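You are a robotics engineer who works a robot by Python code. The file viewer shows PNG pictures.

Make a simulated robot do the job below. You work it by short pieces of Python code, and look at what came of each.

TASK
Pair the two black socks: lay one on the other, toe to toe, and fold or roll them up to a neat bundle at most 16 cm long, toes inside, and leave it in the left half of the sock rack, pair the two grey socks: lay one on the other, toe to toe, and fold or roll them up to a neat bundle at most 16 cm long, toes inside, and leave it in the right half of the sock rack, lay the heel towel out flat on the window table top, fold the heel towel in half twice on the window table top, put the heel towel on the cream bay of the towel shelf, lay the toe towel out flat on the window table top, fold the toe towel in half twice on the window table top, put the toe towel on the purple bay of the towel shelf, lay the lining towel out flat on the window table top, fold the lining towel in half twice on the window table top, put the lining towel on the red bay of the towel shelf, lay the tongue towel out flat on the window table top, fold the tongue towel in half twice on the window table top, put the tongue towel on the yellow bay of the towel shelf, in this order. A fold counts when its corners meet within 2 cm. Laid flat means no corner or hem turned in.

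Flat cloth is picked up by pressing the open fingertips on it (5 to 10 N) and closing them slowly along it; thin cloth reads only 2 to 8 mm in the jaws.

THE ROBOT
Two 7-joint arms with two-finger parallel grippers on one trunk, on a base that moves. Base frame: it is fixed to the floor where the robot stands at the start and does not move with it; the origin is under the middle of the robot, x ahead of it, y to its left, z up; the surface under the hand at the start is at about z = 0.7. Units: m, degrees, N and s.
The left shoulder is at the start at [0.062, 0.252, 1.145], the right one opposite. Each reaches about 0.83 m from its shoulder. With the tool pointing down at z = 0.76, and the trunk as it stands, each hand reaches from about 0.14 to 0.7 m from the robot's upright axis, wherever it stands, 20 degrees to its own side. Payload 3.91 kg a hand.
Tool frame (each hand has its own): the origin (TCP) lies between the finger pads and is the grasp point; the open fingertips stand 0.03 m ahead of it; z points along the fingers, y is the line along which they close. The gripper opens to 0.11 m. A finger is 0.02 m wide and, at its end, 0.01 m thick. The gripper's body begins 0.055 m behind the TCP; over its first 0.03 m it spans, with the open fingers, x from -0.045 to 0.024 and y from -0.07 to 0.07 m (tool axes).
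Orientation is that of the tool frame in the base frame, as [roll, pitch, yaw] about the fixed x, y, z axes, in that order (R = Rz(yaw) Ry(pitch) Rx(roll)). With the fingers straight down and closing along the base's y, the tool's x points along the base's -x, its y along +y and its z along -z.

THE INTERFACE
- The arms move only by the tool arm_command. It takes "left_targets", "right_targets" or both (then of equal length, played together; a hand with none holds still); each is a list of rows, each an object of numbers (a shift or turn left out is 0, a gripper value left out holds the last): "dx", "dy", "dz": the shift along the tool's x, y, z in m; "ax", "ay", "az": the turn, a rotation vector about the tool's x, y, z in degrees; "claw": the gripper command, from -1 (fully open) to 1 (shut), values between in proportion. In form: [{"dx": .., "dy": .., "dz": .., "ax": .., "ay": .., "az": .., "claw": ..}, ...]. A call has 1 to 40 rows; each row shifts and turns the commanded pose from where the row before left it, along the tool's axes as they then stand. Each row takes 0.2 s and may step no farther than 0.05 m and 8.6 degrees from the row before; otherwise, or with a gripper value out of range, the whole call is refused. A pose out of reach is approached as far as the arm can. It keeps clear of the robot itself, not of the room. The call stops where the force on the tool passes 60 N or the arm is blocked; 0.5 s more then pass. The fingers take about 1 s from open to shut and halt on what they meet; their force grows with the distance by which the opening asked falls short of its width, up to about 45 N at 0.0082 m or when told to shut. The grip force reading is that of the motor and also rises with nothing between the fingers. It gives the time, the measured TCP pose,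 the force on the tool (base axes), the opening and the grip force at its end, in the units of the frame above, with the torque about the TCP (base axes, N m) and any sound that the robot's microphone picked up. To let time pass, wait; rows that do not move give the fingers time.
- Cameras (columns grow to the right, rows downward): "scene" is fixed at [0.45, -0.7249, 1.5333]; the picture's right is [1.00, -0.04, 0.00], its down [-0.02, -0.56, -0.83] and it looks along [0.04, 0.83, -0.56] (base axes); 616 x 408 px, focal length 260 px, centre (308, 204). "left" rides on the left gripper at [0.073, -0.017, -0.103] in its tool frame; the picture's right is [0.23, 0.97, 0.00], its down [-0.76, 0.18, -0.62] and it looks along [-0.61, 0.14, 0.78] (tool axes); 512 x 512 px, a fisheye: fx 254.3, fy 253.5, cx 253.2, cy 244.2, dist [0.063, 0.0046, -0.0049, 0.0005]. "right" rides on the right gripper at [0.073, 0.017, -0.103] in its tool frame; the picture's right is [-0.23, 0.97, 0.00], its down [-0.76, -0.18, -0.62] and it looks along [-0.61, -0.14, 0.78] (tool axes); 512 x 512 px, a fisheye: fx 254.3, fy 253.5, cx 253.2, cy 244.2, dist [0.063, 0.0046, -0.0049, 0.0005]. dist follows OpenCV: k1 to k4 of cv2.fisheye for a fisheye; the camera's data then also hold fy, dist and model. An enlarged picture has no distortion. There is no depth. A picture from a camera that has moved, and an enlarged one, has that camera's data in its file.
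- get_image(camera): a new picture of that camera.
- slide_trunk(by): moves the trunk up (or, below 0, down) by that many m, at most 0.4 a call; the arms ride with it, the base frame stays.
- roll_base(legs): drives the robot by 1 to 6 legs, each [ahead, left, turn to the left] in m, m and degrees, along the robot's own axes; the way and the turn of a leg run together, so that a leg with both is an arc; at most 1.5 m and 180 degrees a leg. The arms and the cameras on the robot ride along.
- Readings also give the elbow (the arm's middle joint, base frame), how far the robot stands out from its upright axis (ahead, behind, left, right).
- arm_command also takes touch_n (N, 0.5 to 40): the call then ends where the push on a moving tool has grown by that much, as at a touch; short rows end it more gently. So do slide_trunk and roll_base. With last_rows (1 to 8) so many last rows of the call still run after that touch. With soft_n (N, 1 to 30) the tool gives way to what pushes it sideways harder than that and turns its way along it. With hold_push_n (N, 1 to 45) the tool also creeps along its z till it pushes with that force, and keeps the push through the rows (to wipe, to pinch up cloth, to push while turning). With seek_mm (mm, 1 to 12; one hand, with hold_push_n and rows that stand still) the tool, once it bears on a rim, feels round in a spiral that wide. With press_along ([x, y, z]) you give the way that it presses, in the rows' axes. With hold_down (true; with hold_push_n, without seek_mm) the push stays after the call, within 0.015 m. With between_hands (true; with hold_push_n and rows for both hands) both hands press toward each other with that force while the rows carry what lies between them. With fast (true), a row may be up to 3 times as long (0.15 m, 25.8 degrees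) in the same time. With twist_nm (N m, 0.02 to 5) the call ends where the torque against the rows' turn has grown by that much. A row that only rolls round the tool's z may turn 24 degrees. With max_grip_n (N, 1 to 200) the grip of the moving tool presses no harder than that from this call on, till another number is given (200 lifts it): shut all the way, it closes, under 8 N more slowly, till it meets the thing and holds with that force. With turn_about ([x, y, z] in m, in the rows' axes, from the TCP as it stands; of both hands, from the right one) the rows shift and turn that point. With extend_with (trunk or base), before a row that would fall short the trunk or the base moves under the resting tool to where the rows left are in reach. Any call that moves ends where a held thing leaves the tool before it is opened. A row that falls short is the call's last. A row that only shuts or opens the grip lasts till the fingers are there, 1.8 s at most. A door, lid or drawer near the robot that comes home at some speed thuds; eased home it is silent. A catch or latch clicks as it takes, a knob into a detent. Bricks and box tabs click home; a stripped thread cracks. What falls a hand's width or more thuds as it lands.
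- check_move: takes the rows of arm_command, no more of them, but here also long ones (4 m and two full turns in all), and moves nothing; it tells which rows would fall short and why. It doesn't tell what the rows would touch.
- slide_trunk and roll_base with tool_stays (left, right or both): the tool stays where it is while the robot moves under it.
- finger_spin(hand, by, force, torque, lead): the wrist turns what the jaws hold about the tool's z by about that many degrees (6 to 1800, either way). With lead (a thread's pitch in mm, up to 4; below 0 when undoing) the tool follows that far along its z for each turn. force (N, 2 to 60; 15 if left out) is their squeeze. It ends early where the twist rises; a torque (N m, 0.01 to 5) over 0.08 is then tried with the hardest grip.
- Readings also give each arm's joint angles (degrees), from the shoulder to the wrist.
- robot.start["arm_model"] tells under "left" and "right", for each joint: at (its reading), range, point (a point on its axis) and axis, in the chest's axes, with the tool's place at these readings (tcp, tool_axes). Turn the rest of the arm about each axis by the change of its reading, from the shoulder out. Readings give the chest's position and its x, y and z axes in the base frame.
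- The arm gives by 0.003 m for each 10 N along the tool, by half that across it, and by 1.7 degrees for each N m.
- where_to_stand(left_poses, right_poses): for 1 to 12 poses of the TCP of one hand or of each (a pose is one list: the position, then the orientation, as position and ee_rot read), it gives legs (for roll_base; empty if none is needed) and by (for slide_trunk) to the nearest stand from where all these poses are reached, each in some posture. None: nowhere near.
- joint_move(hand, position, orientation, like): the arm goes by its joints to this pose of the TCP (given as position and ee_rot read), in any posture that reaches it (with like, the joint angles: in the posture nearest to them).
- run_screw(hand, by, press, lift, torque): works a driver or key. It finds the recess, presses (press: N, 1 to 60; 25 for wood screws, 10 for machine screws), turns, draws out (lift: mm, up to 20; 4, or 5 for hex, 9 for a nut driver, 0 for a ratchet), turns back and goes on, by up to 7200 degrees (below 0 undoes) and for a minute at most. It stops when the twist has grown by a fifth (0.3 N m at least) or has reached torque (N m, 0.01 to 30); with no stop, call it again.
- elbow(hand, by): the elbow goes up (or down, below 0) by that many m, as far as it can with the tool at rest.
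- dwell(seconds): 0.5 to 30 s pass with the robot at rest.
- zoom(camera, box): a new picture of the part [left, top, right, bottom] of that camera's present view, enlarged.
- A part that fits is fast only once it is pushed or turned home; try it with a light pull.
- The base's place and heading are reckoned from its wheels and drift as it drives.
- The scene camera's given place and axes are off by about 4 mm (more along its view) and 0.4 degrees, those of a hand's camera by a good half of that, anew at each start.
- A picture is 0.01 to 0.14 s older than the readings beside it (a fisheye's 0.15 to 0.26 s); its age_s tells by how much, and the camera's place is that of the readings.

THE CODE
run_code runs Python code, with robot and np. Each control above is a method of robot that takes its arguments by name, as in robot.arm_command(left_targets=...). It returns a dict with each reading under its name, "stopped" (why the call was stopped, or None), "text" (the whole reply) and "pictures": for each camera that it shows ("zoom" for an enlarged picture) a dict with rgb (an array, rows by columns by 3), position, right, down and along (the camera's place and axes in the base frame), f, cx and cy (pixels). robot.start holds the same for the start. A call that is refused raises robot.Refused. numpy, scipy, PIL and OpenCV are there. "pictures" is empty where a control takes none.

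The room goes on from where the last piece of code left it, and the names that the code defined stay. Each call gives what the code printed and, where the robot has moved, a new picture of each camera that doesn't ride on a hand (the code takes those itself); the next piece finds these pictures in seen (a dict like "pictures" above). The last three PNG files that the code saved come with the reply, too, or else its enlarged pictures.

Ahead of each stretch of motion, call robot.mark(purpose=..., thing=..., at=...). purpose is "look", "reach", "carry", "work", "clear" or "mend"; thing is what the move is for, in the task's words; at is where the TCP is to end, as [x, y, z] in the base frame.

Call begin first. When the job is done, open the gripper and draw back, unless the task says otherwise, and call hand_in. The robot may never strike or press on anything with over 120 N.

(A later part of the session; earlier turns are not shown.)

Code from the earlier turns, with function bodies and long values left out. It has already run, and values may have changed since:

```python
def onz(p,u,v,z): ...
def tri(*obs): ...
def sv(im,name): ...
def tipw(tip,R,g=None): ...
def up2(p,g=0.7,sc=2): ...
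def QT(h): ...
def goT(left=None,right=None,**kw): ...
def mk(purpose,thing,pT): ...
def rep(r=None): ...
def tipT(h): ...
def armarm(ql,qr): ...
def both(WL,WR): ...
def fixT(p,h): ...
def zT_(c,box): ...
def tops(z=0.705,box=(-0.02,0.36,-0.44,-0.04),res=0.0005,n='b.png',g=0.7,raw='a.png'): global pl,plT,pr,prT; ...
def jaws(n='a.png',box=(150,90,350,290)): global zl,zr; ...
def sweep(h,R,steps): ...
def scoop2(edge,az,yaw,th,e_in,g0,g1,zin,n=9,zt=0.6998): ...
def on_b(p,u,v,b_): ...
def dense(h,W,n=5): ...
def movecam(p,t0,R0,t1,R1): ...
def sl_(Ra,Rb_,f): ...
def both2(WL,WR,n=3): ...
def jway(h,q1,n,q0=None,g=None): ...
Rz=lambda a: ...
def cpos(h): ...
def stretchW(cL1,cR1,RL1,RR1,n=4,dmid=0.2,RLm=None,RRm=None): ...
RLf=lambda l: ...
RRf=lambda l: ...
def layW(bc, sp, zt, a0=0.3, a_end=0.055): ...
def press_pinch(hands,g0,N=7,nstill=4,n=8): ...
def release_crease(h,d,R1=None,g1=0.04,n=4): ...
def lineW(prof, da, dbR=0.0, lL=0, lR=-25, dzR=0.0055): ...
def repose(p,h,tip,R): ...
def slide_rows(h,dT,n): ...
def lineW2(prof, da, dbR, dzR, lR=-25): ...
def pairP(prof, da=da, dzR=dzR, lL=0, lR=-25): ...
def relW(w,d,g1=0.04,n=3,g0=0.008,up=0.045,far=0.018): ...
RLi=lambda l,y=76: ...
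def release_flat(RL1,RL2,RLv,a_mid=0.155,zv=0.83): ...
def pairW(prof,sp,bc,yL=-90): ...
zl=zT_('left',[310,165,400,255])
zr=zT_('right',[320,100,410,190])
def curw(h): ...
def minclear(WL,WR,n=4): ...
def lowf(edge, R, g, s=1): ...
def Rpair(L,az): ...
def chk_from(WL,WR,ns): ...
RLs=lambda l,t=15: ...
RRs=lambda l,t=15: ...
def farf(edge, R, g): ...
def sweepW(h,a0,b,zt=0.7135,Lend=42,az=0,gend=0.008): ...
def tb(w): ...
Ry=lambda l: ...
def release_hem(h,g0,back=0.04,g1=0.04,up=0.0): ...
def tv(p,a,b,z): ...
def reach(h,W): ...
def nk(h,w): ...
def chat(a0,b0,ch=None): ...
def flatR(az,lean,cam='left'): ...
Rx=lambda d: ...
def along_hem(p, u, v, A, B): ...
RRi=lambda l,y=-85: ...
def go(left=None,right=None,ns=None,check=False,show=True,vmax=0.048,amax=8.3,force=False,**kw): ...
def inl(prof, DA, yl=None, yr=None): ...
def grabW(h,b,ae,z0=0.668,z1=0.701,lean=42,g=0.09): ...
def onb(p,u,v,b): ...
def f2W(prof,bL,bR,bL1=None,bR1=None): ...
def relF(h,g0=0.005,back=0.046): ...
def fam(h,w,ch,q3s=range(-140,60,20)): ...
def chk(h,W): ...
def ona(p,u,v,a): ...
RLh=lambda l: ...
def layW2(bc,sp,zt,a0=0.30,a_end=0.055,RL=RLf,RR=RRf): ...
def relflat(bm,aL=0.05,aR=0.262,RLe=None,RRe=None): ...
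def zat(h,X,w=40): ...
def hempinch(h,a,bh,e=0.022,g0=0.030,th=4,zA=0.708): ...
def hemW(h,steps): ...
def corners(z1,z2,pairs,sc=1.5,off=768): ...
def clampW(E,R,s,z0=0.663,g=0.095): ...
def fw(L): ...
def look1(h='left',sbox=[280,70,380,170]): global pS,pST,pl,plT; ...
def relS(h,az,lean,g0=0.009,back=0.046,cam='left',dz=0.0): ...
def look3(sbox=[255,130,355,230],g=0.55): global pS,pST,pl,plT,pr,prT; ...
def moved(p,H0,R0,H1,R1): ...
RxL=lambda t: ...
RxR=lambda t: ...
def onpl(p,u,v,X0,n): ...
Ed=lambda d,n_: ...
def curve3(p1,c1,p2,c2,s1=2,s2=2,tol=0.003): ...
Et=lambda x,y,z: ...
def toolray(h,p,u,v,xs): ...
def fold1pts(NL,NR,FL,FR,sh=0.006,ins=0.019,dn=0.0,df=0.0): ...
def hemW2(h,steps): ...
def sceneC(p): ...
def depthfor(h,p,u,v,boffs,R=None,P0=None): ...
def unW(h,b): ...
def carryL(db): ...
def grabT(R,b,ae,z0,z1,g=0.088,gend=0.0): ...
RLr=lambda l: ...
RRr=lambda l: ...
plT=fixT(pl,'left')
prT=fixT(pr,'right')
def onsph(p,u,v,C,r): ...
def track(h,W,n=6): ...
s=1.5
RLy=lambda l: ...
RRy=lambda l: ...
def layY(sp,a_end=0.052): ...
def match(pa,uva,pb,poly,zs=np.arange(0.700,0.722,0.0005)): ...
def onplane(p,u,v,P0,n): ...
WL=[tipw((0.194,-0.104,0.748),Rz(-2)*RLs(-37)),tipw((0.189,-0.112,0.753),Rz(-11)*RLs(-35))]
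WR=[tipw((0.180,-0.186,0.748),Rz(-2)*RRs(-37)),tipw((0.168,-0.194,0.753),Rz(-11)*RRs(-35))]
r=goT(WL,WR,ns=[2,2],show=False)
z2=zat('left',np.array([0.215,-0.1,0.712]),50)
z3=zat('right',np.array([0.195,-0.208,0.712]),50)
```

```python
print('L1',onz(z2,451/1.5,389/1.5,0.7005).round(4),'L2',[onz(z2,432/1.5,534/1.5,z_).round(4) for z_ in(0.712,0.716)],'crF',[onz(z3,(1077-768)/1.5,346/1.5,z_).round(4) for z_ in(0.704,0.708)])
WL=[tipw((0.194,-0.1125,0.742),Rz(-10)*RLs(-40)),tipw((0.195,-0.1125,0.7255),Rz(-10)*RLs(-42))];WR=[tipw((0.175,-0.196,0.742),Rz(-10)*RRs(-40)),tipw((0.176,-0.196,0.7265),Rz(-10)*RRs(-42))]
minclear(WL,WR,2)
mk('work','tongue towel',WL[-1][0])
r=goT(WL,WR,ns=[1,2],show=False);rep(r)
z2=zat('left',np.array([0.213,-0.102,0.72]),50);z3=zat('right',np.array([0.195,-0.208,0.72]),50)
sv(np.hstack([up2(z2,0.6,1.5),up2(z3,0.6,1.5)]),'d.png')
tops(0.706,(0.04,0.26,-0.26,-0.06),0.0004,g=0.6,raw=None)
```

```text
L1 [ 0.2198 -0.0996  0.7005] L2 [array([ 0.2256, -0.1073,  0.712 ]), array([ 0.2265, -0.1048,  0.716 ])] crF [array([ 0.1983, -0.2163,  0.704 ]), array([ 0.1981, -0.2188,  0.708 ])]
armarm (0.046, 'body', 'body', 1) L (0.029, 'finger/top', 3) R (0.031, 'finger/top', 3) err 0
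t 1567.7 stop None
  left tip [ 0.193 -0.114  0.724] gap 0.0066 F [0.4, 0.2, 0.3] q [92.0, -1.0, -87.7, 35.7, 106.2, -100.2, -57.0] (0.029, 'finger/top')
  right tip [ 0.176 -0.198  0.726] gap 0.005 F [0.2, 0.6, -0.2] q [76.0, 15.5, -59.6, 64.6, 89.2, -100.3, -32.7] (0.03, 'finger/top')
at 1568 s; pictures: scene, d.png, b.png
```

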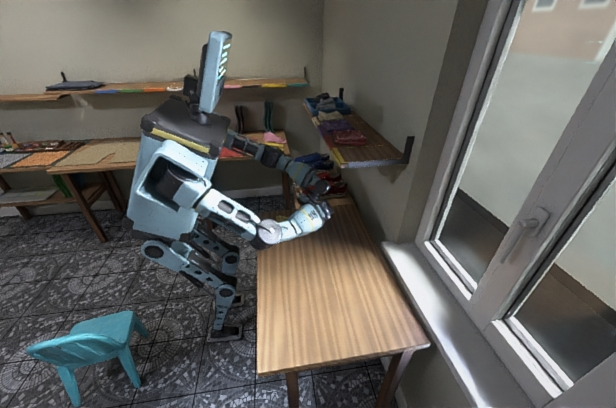

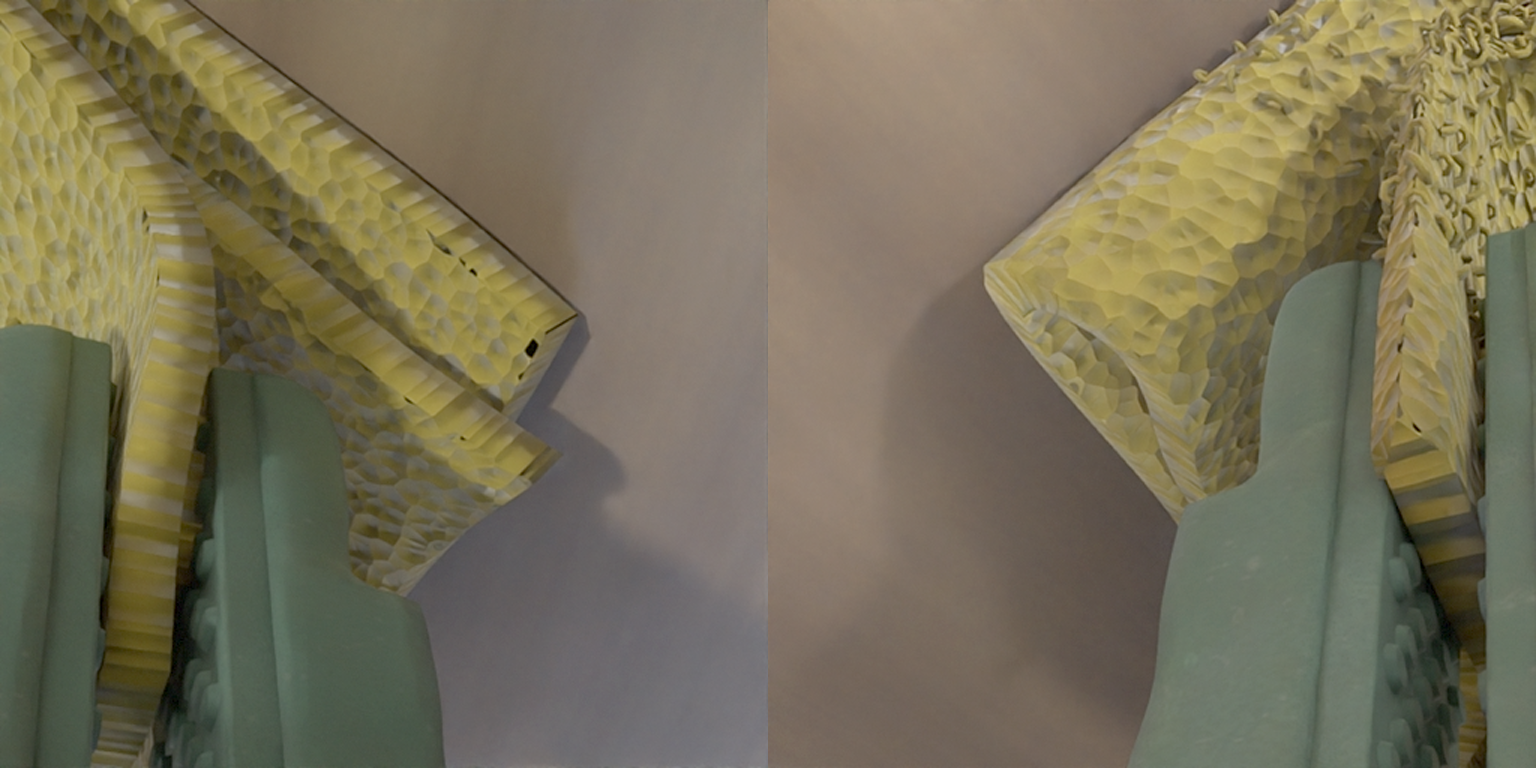

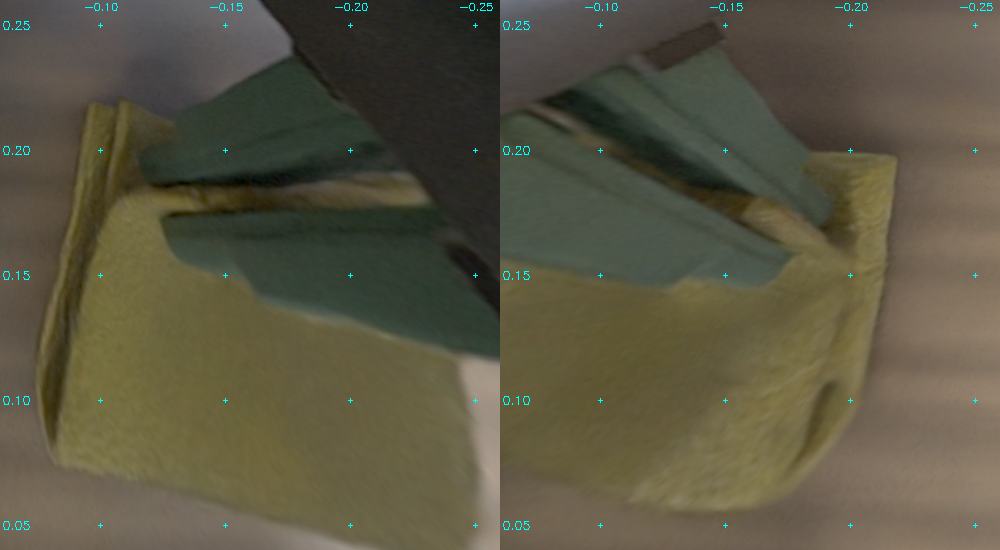

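```python
def relFy(h,yw,g0,back=0.046):
    R=QT(h);y=R.apply([0,1,0]);s_=1 if y[2]<0 else -1;e=tipT(h)+s_*y*g0/2;Rf=lambda l:Rz(yw)*(RLs if h=='left' else RRs)(l);d=Rz(yw).apply([1.,0,0]);u=np.array([0,0,1.])
    return [lowf(e+d*0.001,R,0.014,s_),lowf(e+d*0.003+u*0.0005,R,0.024,s_),lowf(e+d*(back-0.004)+u*0.002,Rf(-36),0.032,s_),lowf(e+d*(back+0.008)+u*0.013,Rf(-29),0.04,s_),lowf(e+d*(back+0.004)+u*0.04,Rf(-22),0.04,s_)]
WL=relFy('left',-10,0.0066);WR=relFy('right',-10,0.005)
minclear(WL,WR,2); goT(WL,WR,ns=[1,1,1,1,2],check=True)
mk('clear','tongue towel',WL[-1][0])
r=goT(WL,WR,ns=[1,1,1,1,2],show=False);rep(r)
z1=zat('left',np.array([0.22,-0.103,0.712]),36);z2=zat('right',np.array([0.22,-0.103,0.712]),36)
sv(np.hstack([up2(z1,0.6,1.5),up2(z2,0.6,1.5)]),'a.png')
tops(0.712,(0.04,0.26,-0.26,-0.06),0.0004,g=0.6,raw='c.png')
```

```text
armarm (0.045, 'body', 'body', 1) L (0.029, 'finger/top', 0) R (0.032, 'finger/top', 0) err 0
[1, 1, 1, 1, 2] every row is in reach
t 1569.3 stop None
  left tip [ 0.227 -0.119  0.768] gap 0.0397 F [-0.1, -0.3, -0.2] q [98.9, 11.7, -88.5, 65.3, 100.4, -85.6, -45.2] (0.071, 'fore/shelf')
  right tip [ 0.209 -0.202  0.773] gap 0.0406 F [1.2, -0.7, 0.0] q [79.2, 21.8, -59.1, 83.5, 80.0, -95.3, -24.9] (0.091, 'fore/shelf')
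at 1569 s; pictures: scene, a.png, b.png, c.png
```

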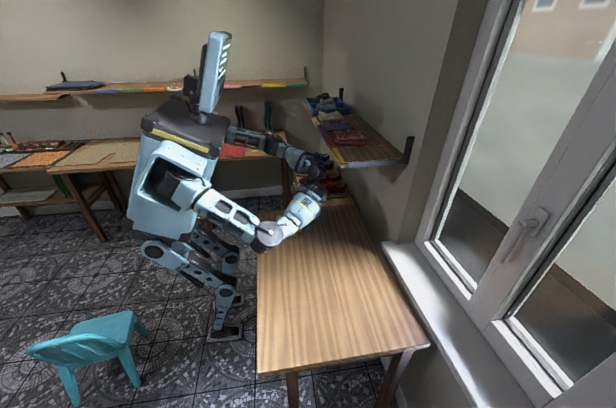

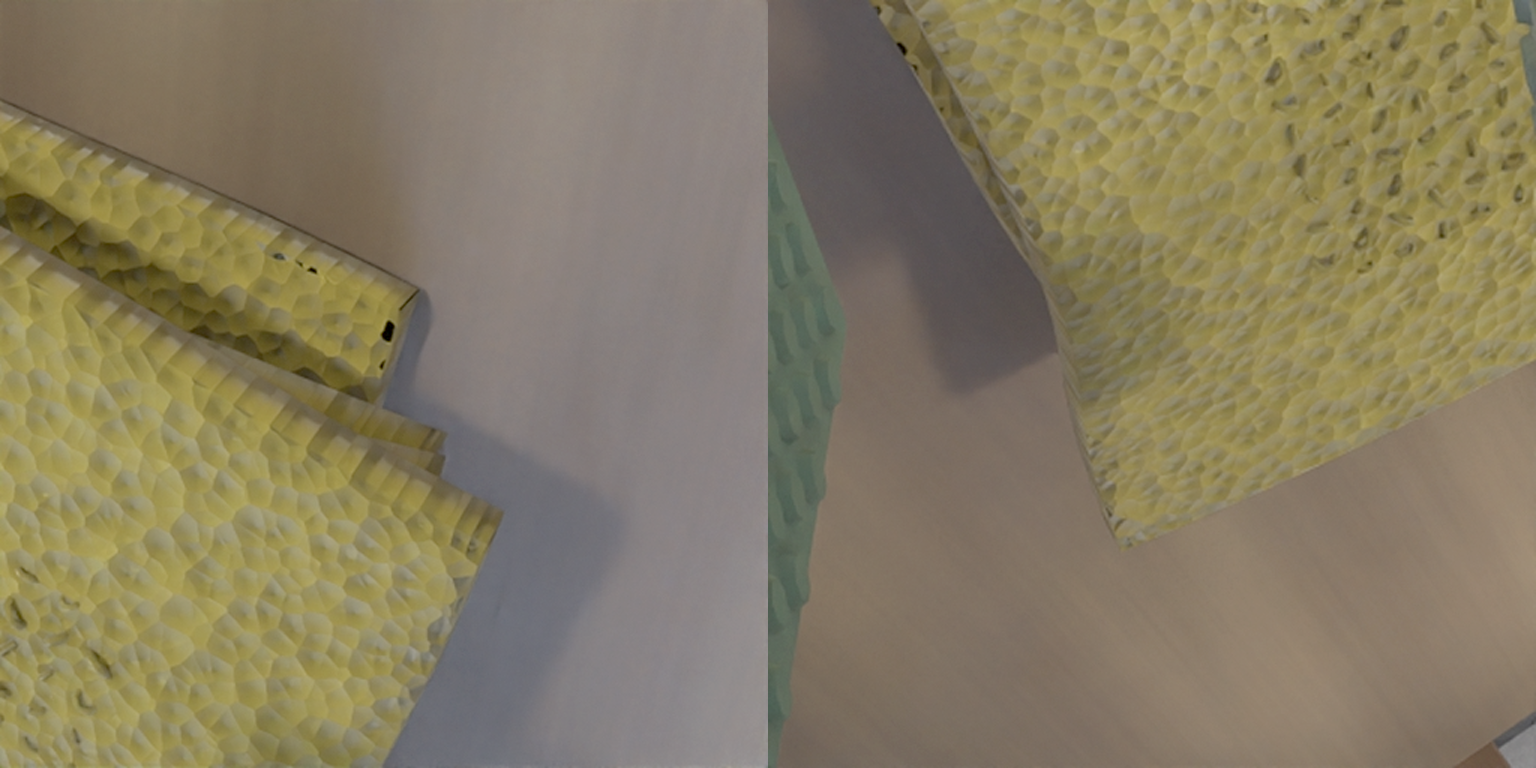

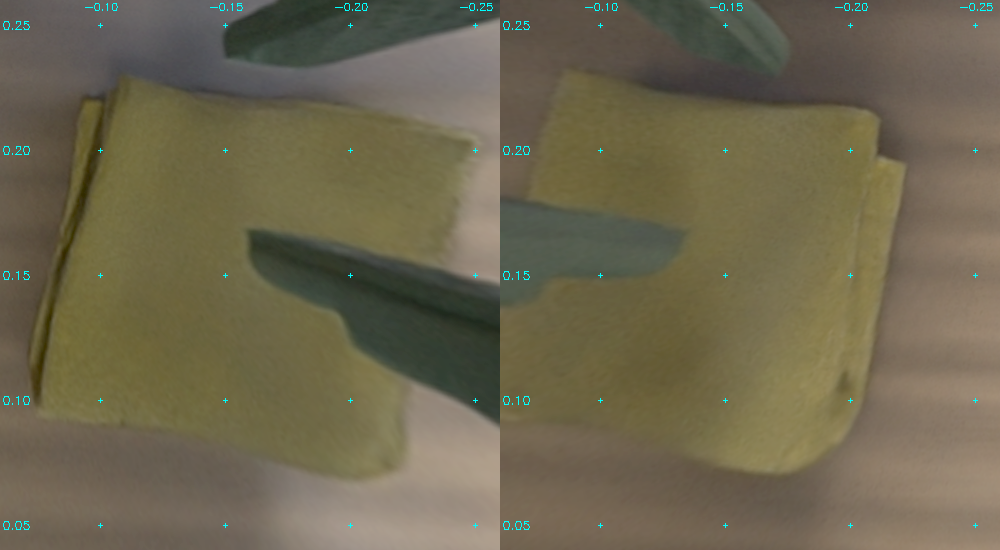

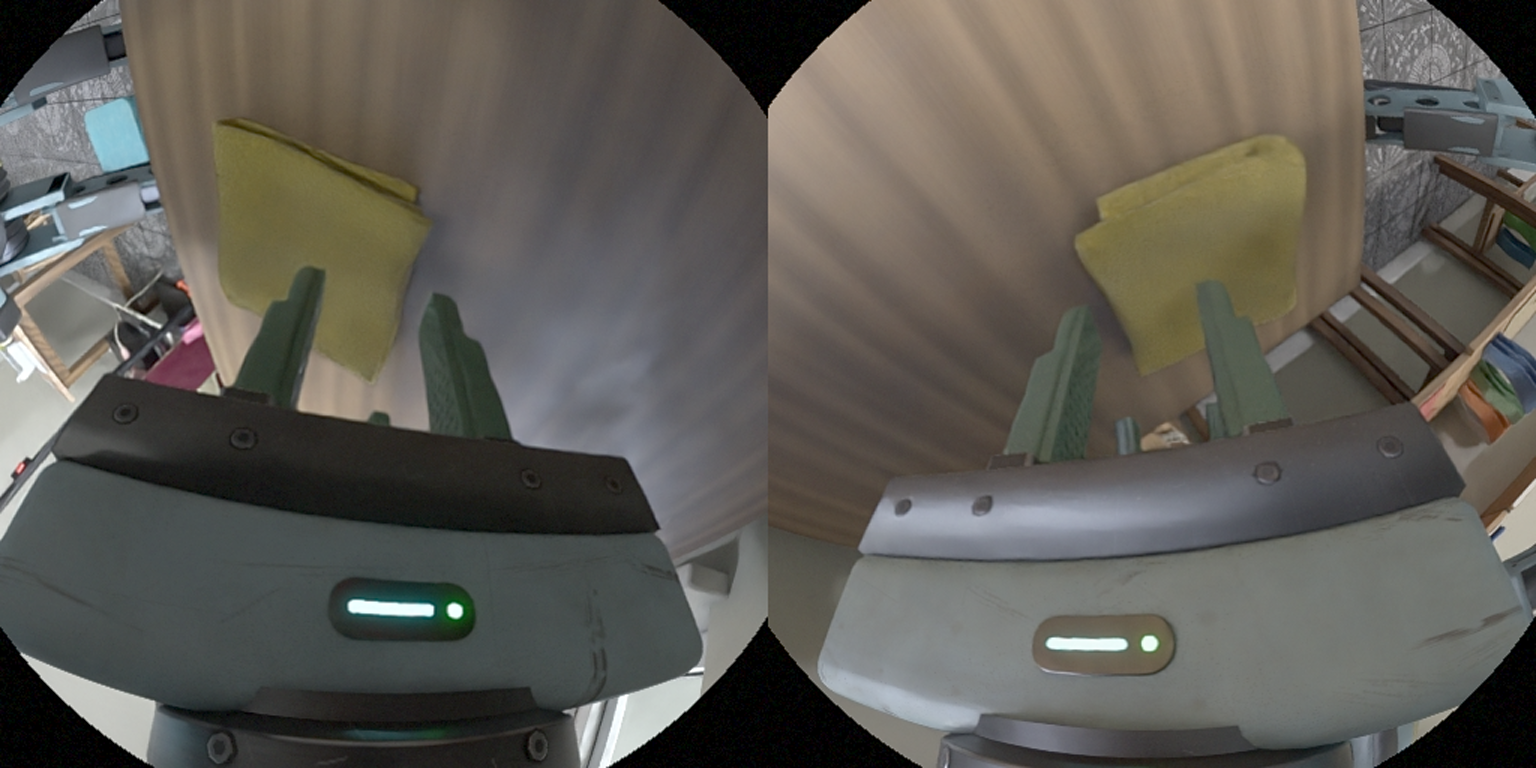

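```python
print('L4',tri((z1,490/s,535/s),(z2,(1122-768)/s,543/s)))
print('L1',onz(z1,419/s,290/s,0.7005).round(4))
for nm,uv,zs in(('L2',(444,430),(0.706,0.709)),('L3',(444,456),(0.711,0.715)),('L4',(502,513),(0.716,0.720,0.724))): print(nm,[onz(z1,uv[0]/s,uv[1]/s,z_).round(4) for z_ in zs])
print('crease top',tri((plT,373/s,381/s),(prT,(1076-768)/s,243/s)),'crease bot',onz(prT,(1098-768)/s,200/s,0.705).round(4))
print('foldL',onz(plT,217/s,122/s,0.712).round(3),'foldR',onz(prT,(1290-768)/s,140/s,0.712).round(3))
```

```text
L4 (array([ 0.2321, -0.1029,  0.725 ]), [0.0016, 0.0016])
L1 [ 0.2183 -0.0983  0.7005]
L2 [array([ 0.2236, -0.1059,  0.706 ]), array([ 0.2245, -0.1044,  0.709 ])]
L3 [array([ 0.2254, -0.1054,  0.711 ]), array([ 0.2265, -0.1034,  0.715 ])]
L4 [array([ 0.232, -0.106,  0.716]), array([ 0.2331, -0.1039,  0.72  ]), array([ 0.2341, -0.1018,  0.724 ])]
crease top (array([ 0.2141, -0.22  ,  0.732 ]), [0.0, 0.0]) crease bot [ 0.1932 -0.2171  0.705 ]
foldL [ 0.098 -0.075  0.712] foldR [ 0.079 -0.192  0.712]
at 1569 s; pictures: none, as the robot has not moved
```

```python
RLq=lambda l:Rz(-10)*RLs(l);RRq=lambda l:Rz(-10)*RRs(l)
sLq=1 if RLq(-36).apply([0,1,0])[2]<0 else -1; sRq=1 if RRq(-36).apply([0,1,0])[2]<0 else -1; print(sLq,sRq)
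WL=[lowf((0.249,-0.134,0.735),RLq(-29),0.04,sLq),lowf((0.240,-0.136,0.7115),RLq(-36),0.04,sLq)]
WR=[lowf((0.239,-0.206,0.738),RRq(-29),0.04,sRq),lowf((0.233,-0.206,0.7125),RRq(-36),0.04,sRq)]
minclear(WL,WR,2); goT(WL,WR,ns=[1,2],check=True)
mk('mend','tongue towel',WL[-1][0])
r=goT(WL,WR,ns=[1,2],show=False);rep(r)
jaws(box=(180,90,340,250))
```

```text
1 -1
armarm (0.03, 'body', 'body', 3) L (0.032, 'finger/top', 3) R (0.033, 'finger/top', 3) err 0
[1, 2] every row is in reach
t 1570.4 stop None
  left tip [ 0.223 -0.134  0.726] gap 0.0397 F [-0.3, 0.6, 0.3] q [94.3, -7.9, -88.3, 23.9, 104.4, -98.0, -63.7] (0.035, 'finger/top')
  right tip [ 0.217 -0.205  0.726] gap 0.0406 F [-0.1, -0.6, -0.9] q [79.8, 13.3, -59.3, 57.6, 85.4, -99.1, -38.6] (0.034, 'finger/top')
at 1570 s; pictures: scene, a.png
```

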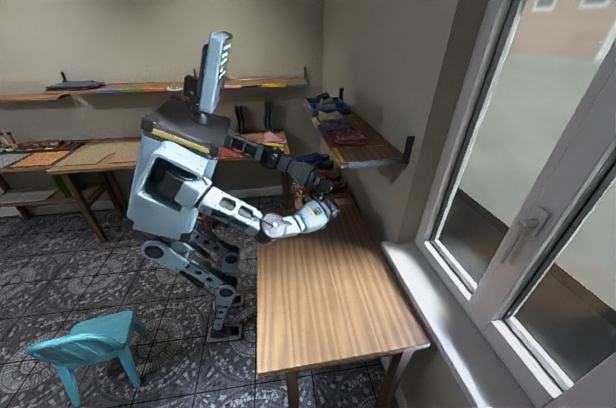

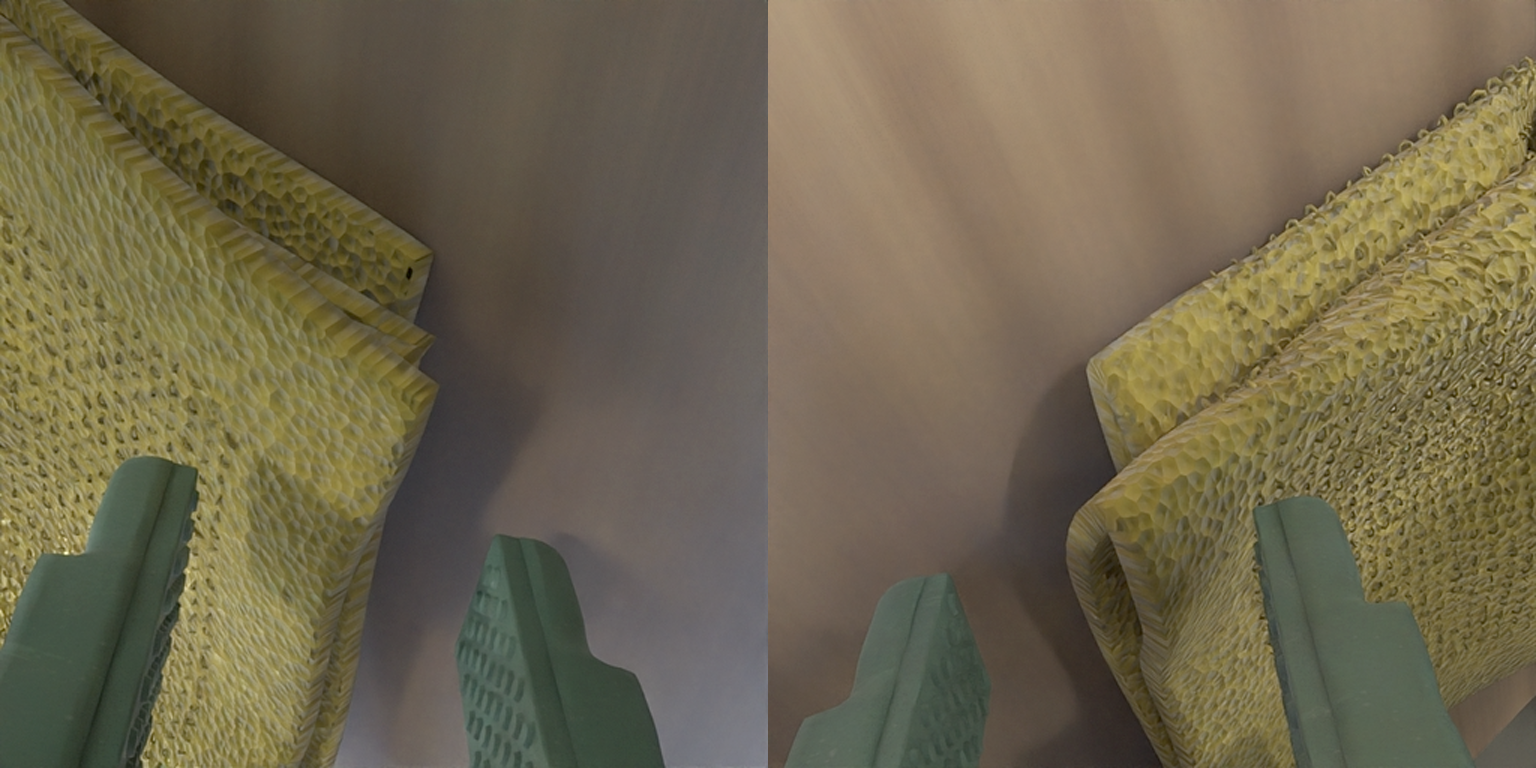

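```python
zs_=np.arange(0.700,0.745,0.0005)
polyL=[(415,425),(385,488),(345,545),(324,610),(312,680),(298,765)]
for uv in((474,570),(450,618),(422,684),(385,760)): print(match(z1,uv,zl,polyL,zs_))
polyR=[(1097-768,498),(1112-768,545),(1128-768,600),(1145-768,660),(1160-768,720)]
print('crease top now',tri((zr,(1097-768)/s,498/s),(prT,(1083-768)/s,232/s)))
for z_ in(0.712,0.716,0.72,0.724): print(z_,'L3 low edge',onz(zl,368/s,600/s,z_).round(4),onz(zl,345/s,720/s,z_).round(4),'R',onz(zr,(1072-768)/s,580/s,z_).round(4),onz(zr,(1110-768)/s,670/s,z_).round(4))
```

```text
(np.float64(11.66660125919012), (np.float64(0.2321), np.float64(-0.108), np.float64(0.7215)))
(np.float64(0.30889916899942554), (np.float64(0.2302), np.float64(-0.1137), np.float64(0.719)))
(np.float64(0.29378467123873314), (np.float64(0.2293), np.float64(-0.119), np.float64(0.7205)))
(np.float64(0.28012497350846016), (np.float64(0.2281), np.float64(-0.1246), np.float64(0.7235)))
crease top now (array([ 0.209 , -0.2177,  0.7243]), [0.0004, 0.0004])
0.712 L3 low edge [ 0.2221 -0.1505  0.712 ] [ 0.2204 -0.18    0.712 ] R [ 0.215  -0.1959  0.712 ] [ 0.218  -0.1729  0.712 ]
0.716 L3 low edge [ 0.2248 -0.1465  0.716 ] [ 0.2231 -0.1749  0.716 ] R [ 0.2161 -0.2003  0.716 ] [ 0.219  -0.1781  0.716 ]
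0.72 L3 low edge [ 0.2274 -0.1425  0.72  ] [ 0.2258 -0.1699  0.72  ] R [ 0.2171 -0.2046  0.72  ] [ 0.2199 -0.1833  0.72  ]
0.724 L3 low edge [ 0.2301 -0.1385  0.724 ] [ 0.2285 -0.1648  0.724 ] R [ 0.2182 -0.2089  0.724 ] [ 0.2209 -0.1884  0.724 ]
at 1570 s; pictures: none, as the robot has not moved
```

```python
def scoop(h,A,R,sl):
    # A: inner edge of the upper finger; sl: side of the lower finger
    A=np.array(A,float);up=lambda dz,g:lowf(A+[0,0,dz],R,g,-sl)
    W=[up(0.0075,0.032),up(0.003,0.024),up(0,0.018),up(0,0.013),up(0,0.009)];W.append((lowf(A,R,0.007,-sl)[0],R,0.0));return W
WL=scoop('left',(0.205,-0.133,0.7187),RLq(-30),sLq);WR=scoop('right',(0.193,-0.200,0.7192),RRq(-30),sRq)
minclear(WL,WR,2); goT(WL,WR,ns=[1,1,1,1,1,2],check=True)
mk('mend','tongue towel',WL[-1][0])
r=goT(WL,WR,ns=[1,1,1,1,1,2],show=False);rep(r)
jaws(box=(190,120,330,260))
```

```text
armarm (0.028, 'body', 'body', 2) L (0.027, 'finger/top', 4) R (0.027, 'finger/top', 5) err 0
[1, 1, 1, 1, 1, 2] every row is in reach
t 1577.5 stop None
  left tip [ 0.21  -0.133  0.716] gap 0.0025 F [1.3, 0.1, 1.7] q [93.1, 3.6, -88.7, 49.5, 101.3, -88.7, -51.7] (0.03, 'finger/top')
  right tip [ 0.195 -0.199  0.715] gap 0.005 F [0.4, -0.4, 1.7] q [76.1, 18.7, -61.6, 72.3, 82.3, -92.8, -31.9] (0.028, 'finger/top')
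at 1577 s; pictures: scene, a.png
```

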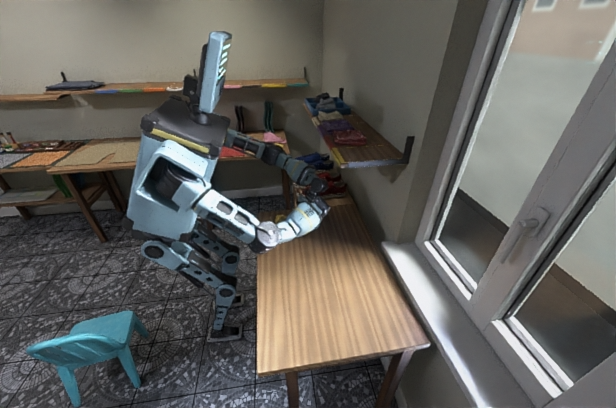

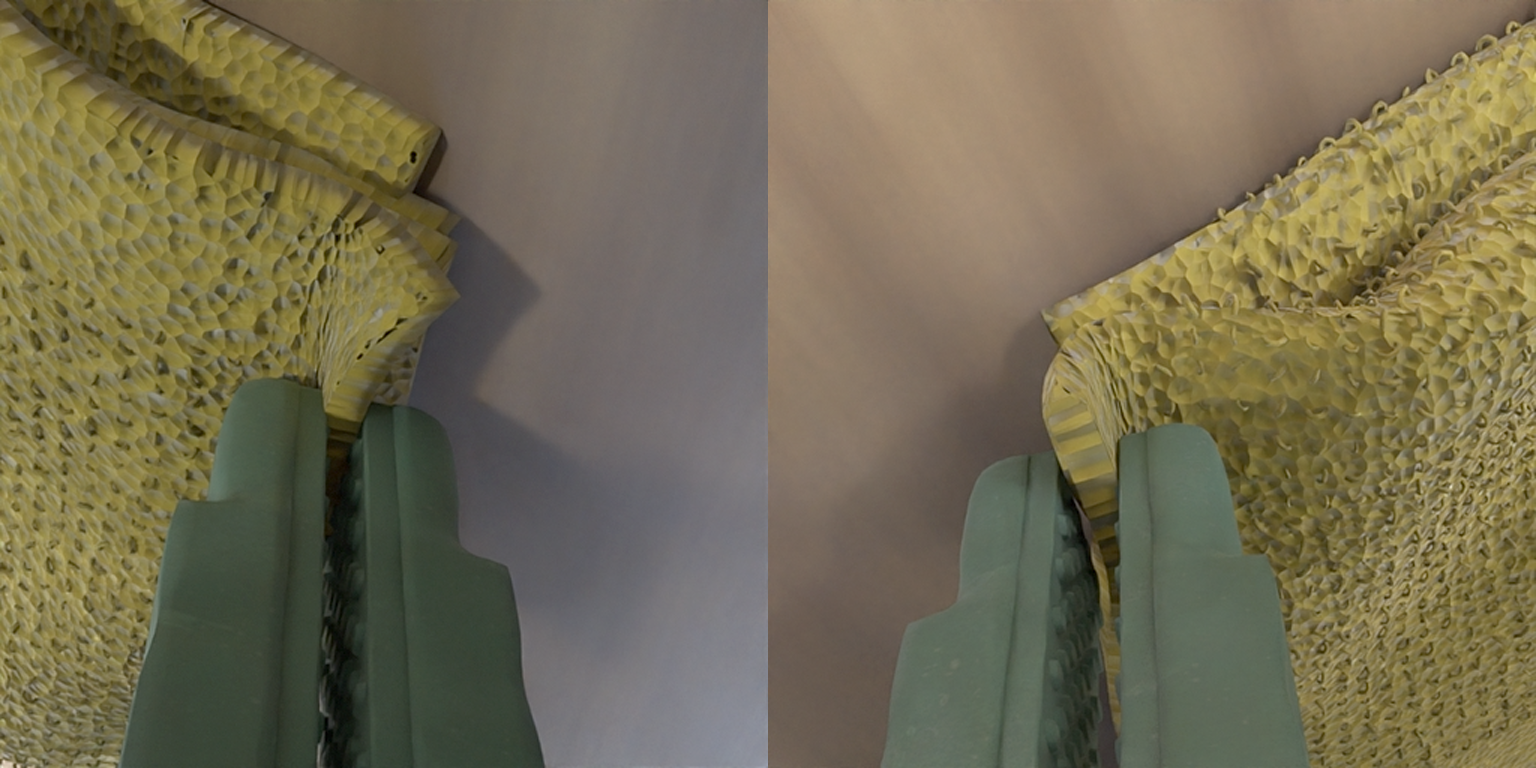

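```python
print('L1',onz(zl,441/s,130/s,0.7005).round(4))
for nm,uv,zs in(('L2',(460,217),(0.706,0.709)),('L3',(458,243),(0.711,0.715)),('L4',(458,295),(0.718,0.722,0.726))): print(nm,[onz(zl,uv[0]/s,uv[1]/s,z_).round(4) for z_ in zs])
print('crF',onz(zr,(1043-768)/s,312/s,0.705).round(4))
for h,p,uvs in(('left',zl,((343,425),(338,455))),('right',zr,((1072-768,380),(1090-768,470),(1103-768,525)))):
    t=tipT(h);n=QT(h).apply([0,1,0])
    for uv in uvs:
        X=onplane(p,uv[0]/s,uv[1]/s,t,n);print(h,X.round(4),QT(h).inv().apply(X-t).round(4))
tops(0.712,(0.04,0.26,-0.26,-0.06),0.0004,g=0.6,raw='c.png')
```

```text
L1 [ 0.2119 -0.0977  0.7005]
L2 [array([ 0.218 , -0.1029,  0.706 ]), array([ 0.2194, -0.1012,  0.709 ])]
L3 [array([ 0.2205, -0.1027,  0.711 ]), array([ 0.2223, -0.1003,  0.715 ])]
L4 [array([ 0.2245, -0.1037,  0.718 ]), array([ 0.2263, -0.1011,  0.722 ]), array([ 0.2281, -0.0985,  0.726 ])]
crF [ 0.1866 -0.2177  0.705 ]
left [ 0.2132 -0.1244  0.7179] [ 0.0082 -0.     -0.0046]
left [ 0.2144 -0.1263  0.7205] [ 0.0058 -0.     -0.0071]
right [ 0.188  -0.2089  0.7066] [ 0.0131 -0.      0.0064]
right [ 0.1929 -0.2023  0.713 ] [0.0041 0.     0.0012]
right [ 0.1955 -0.1968  0.7159] [-0.0025  0.     -0.0005]
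at 1577 s; pictures: b.png, c.png
```

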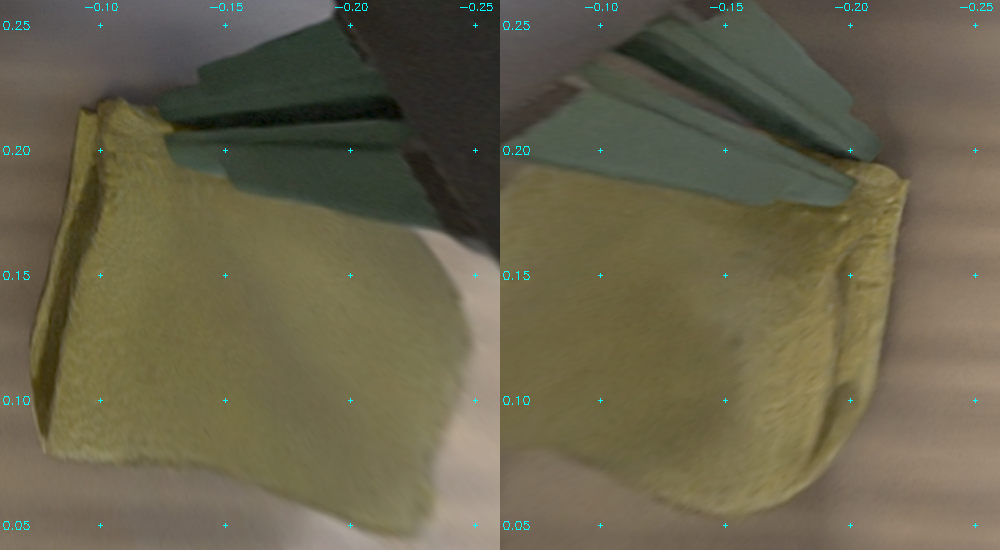

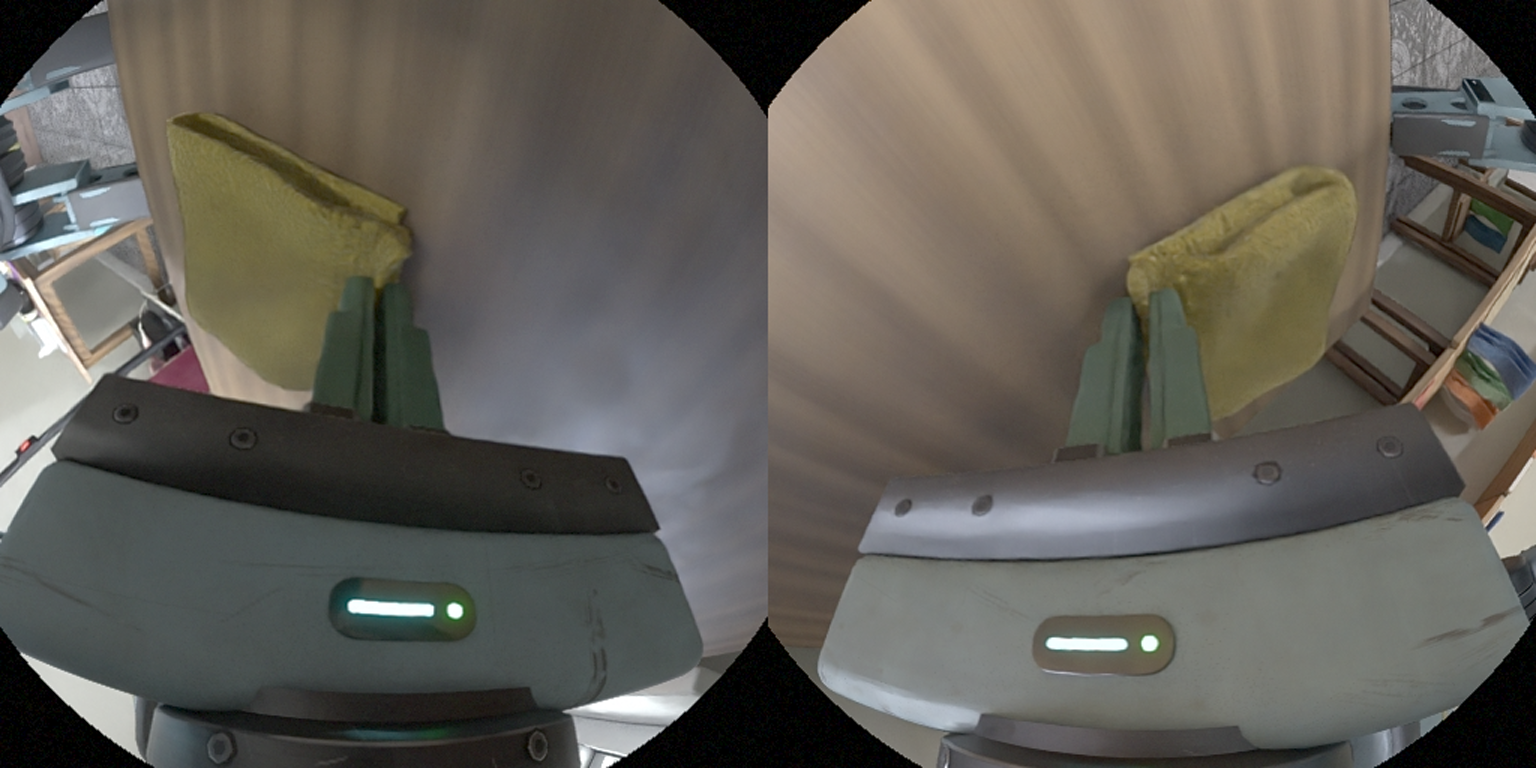

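```python
tl,tr=tipT('left'),tipT('right');db=Rz(-10).apply([-1.,0,0]);uz_=np.array([0,0,1.])
WL=[tipw(tl+db*d+uz_*z,RLq(l)) for d,z,l in((0.002,0.022,-31),(0.016,0.036,-31),(0.014,0.018,-33),(0.012,0.003,-34))]
WR=[tipw(tr+db*d+uz_*z,RRq(l)) for d,z,l in((0.002,0.022,-31),(0.022,0.036,-31),(0.020,0.018,-33),(0.018,0.004,-34))]
minclear(WL,WR,2); goT(WL,WR,ns=[1,2,1,2],check=True)
mk('mend','tongue towel',WL[-1][0])
r=goT(WL[:3],WR[:3],ns=[2,2,1],show=False);rep(r)
jaws(box=(190,100,340,250))
```

```text
armarm (0.028, 'body', 'body', 0) L (0.029, 'finger/top', 7) R (0.029, 'finger/top', 7) err 0
[1, 2, 1, 2] every row is in reach
t 1578.9 stop None
  left tip [ 0.198 -0.131  0.734] gap 0.0025 F [0.2, 0.2, 0.2] q [94.1, 4.9, -88.9, 52.6, 104.3, -91.2, -48.9] (0.045, 'finger/top')
  right tip [ 0.176 -0.196  0.734] gap 0.0049 F [-0.9, -0.2, 0.3] q [75.4, 19.6, -60.4, 76.4, 84.8, -95.7, -27.9] (0.045, 'finger/top')
at 1579 s; pictures: scene, a.png
```

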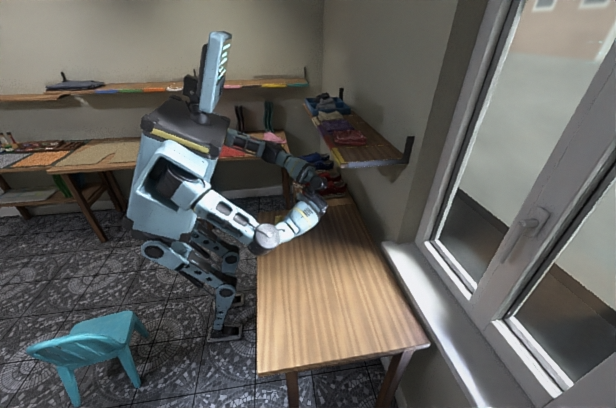

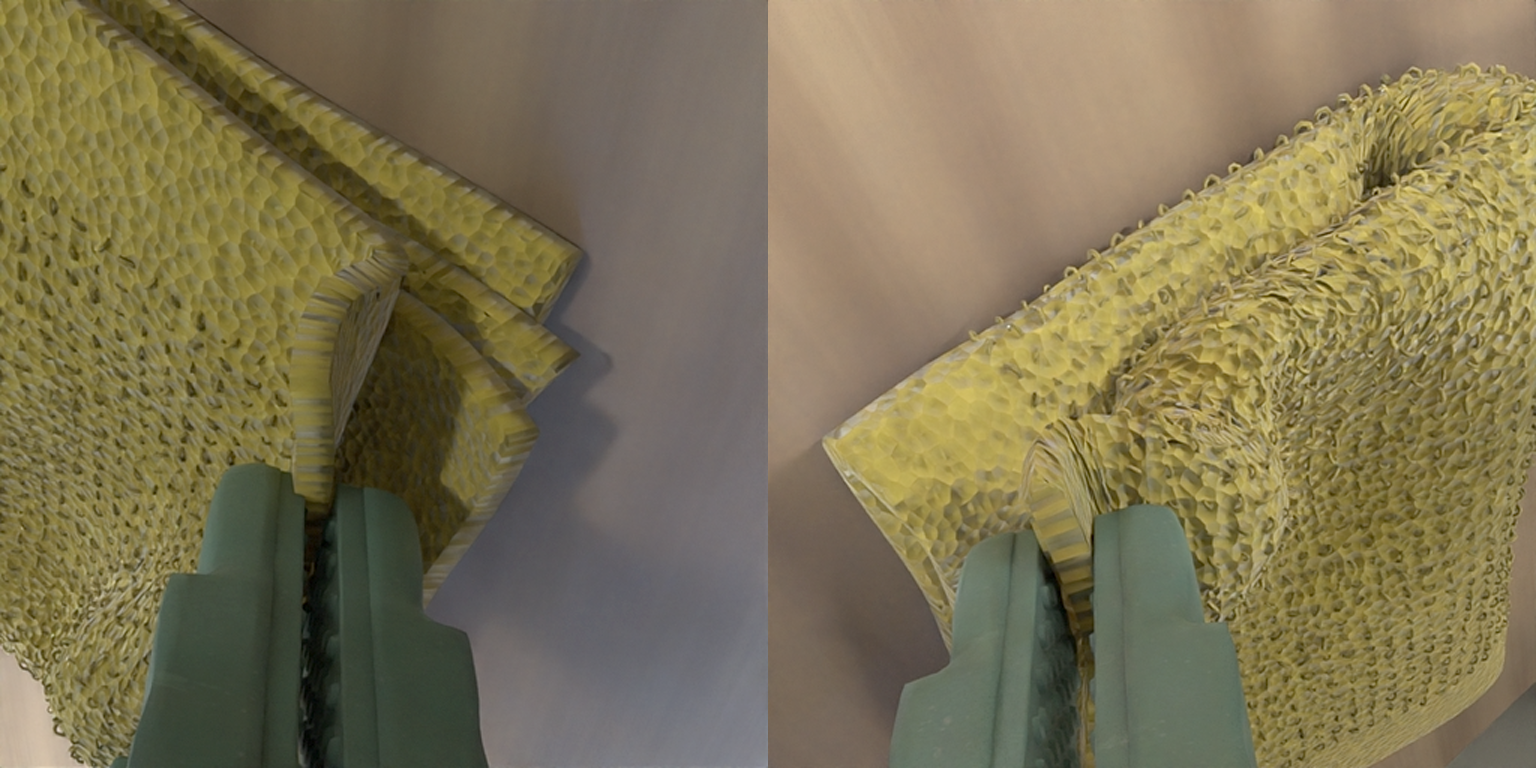

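```python
print('L1',onz(zl,583/s,251/s,0.7005).round(4))
for nm,uv,zs in(('L2',(580,355),(0.706,0.709)),('L3',(537,435),(0.712,0.718,0.724))): print(nm,[onz(zl,uv[0]/s,uv[1]/s,z_).round(4) for z_ in zs])
print('crF',onz(zr,(824-768)/s,440/s,0.705).round(4))
print(tipT('left'),tipT('right'))
```

```text
L1 [ 0.2116 -0.099   0.7005]
L2 [array([ 0.2166, -0.1086,  0.706 ]), array([ 0.2177, -0.107 ,  0.709 ])]
L3 [array([ 0.216 , -0.1175,  0.712 ]), array([ 0.2182, -0.1136,  0.718 ]), array([ 0.2204, -0.1097,  0.724 ])]
crF [ 0.1859 -0.2154  0.705 ]
[ 0.19773148 -0.13095967  0.7340805 ] [ 0.17600218 -0.19569084  0.7336805 ]
at 1579 s; pictures: none, as the robot has not moved
```

```python
WL=[tipw((0.1985,-0.130,0.7205),RLq(-34))];WR=[tipw((0.1775,-0.195,0.7205),RRq(-34))]
r=goT(WL,WR,ns=[2],show=False);rep(r)
def relq(h,g0,yw=-10):
    R=QT(h);s_=1 if R.apply([0,1,0])[2]<0 else -1;e=tipT(h)+s_*R.apply([0,g0/2,0]);Rf=lambda l:Rz(yw)*(RLs if h=='left' else RRs)(l);d=Rz(yw).apply([1.,0,0]);u=np.array([0,0,1.])
    return [lowf(e+d*0.002+u*0.001,R,0.012,s_),lowf(e+d*0.012+u*0.002,Rf(-32),0.022,s_),lowf(e+d*0.026+u*0.006,Rf(-28),0.028,s_),lowf(e+d*0.026+u*0.035,Rf(-18),0.028,s_)]
WL=relq('left',0.0025);WR=relq('right',0.005)
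minclear(WL,WR,2)
mk('clear','tongue towel',WL[-1][0])
r=goT(WL,WR,ns=[1,1,1,2],show=False);rep(r)
z1=zat('left',np.array([0.213,-0.103,0.712]),36);z2=zat('right',np.array([0.213,-0.103,0.712]),36)
sv(np.hstack([up2(z1,0.6,1.5),up2(z2,0.6,1.5)]),'a.png')
tops(0.712,(0.04,0.26,-0.26,-0.06),0.0004,g=0.6,raw='c.png')
```

```text
t 1579.8 stop None
  left tip [ 0.197 -0.13   0.72 ] gap 0.0025 F [0.7, 1.0, 0.9] q [92.9, 3.2, -89.0, 48.4, 103.9, -91.6, -51.4] (0.031, 'finger/top')
  right tip [ 0.176 -0.195  0.72 ] gap 0.0049 F [-0.6, -0.6, 1.7] q [75.1, 18.3, -60.8, 73.0, 84.7, -95.6, -30.4] (0.032, 'finger/top')
armarm (0.028, 'body', 'body', 4) L (0.031, 'finger/top', 0) R (0.031, 'finger/top', 0) err 0
t 1581.3 stop None
  left tip [ 0.212 -0.132  0.76 ] gap 0.0279 F [0.5, -0.7, 0.1] q [97.7, 13.3, -89.8, 72.6, 96.5, -80.3, -40.3] (0.078, 'finger/top')
  right tip [ 0.193 -0.198  0.758] gap 0.0282 F [-0.1, -0.1, 0.0] q [76.4, 23.8, -61.2, 90.1, 75.4, -91.3, -22.2] (0.077, 'finger/top')
at 1581 s; pictures: scene, a.png, b.png, c.png
```

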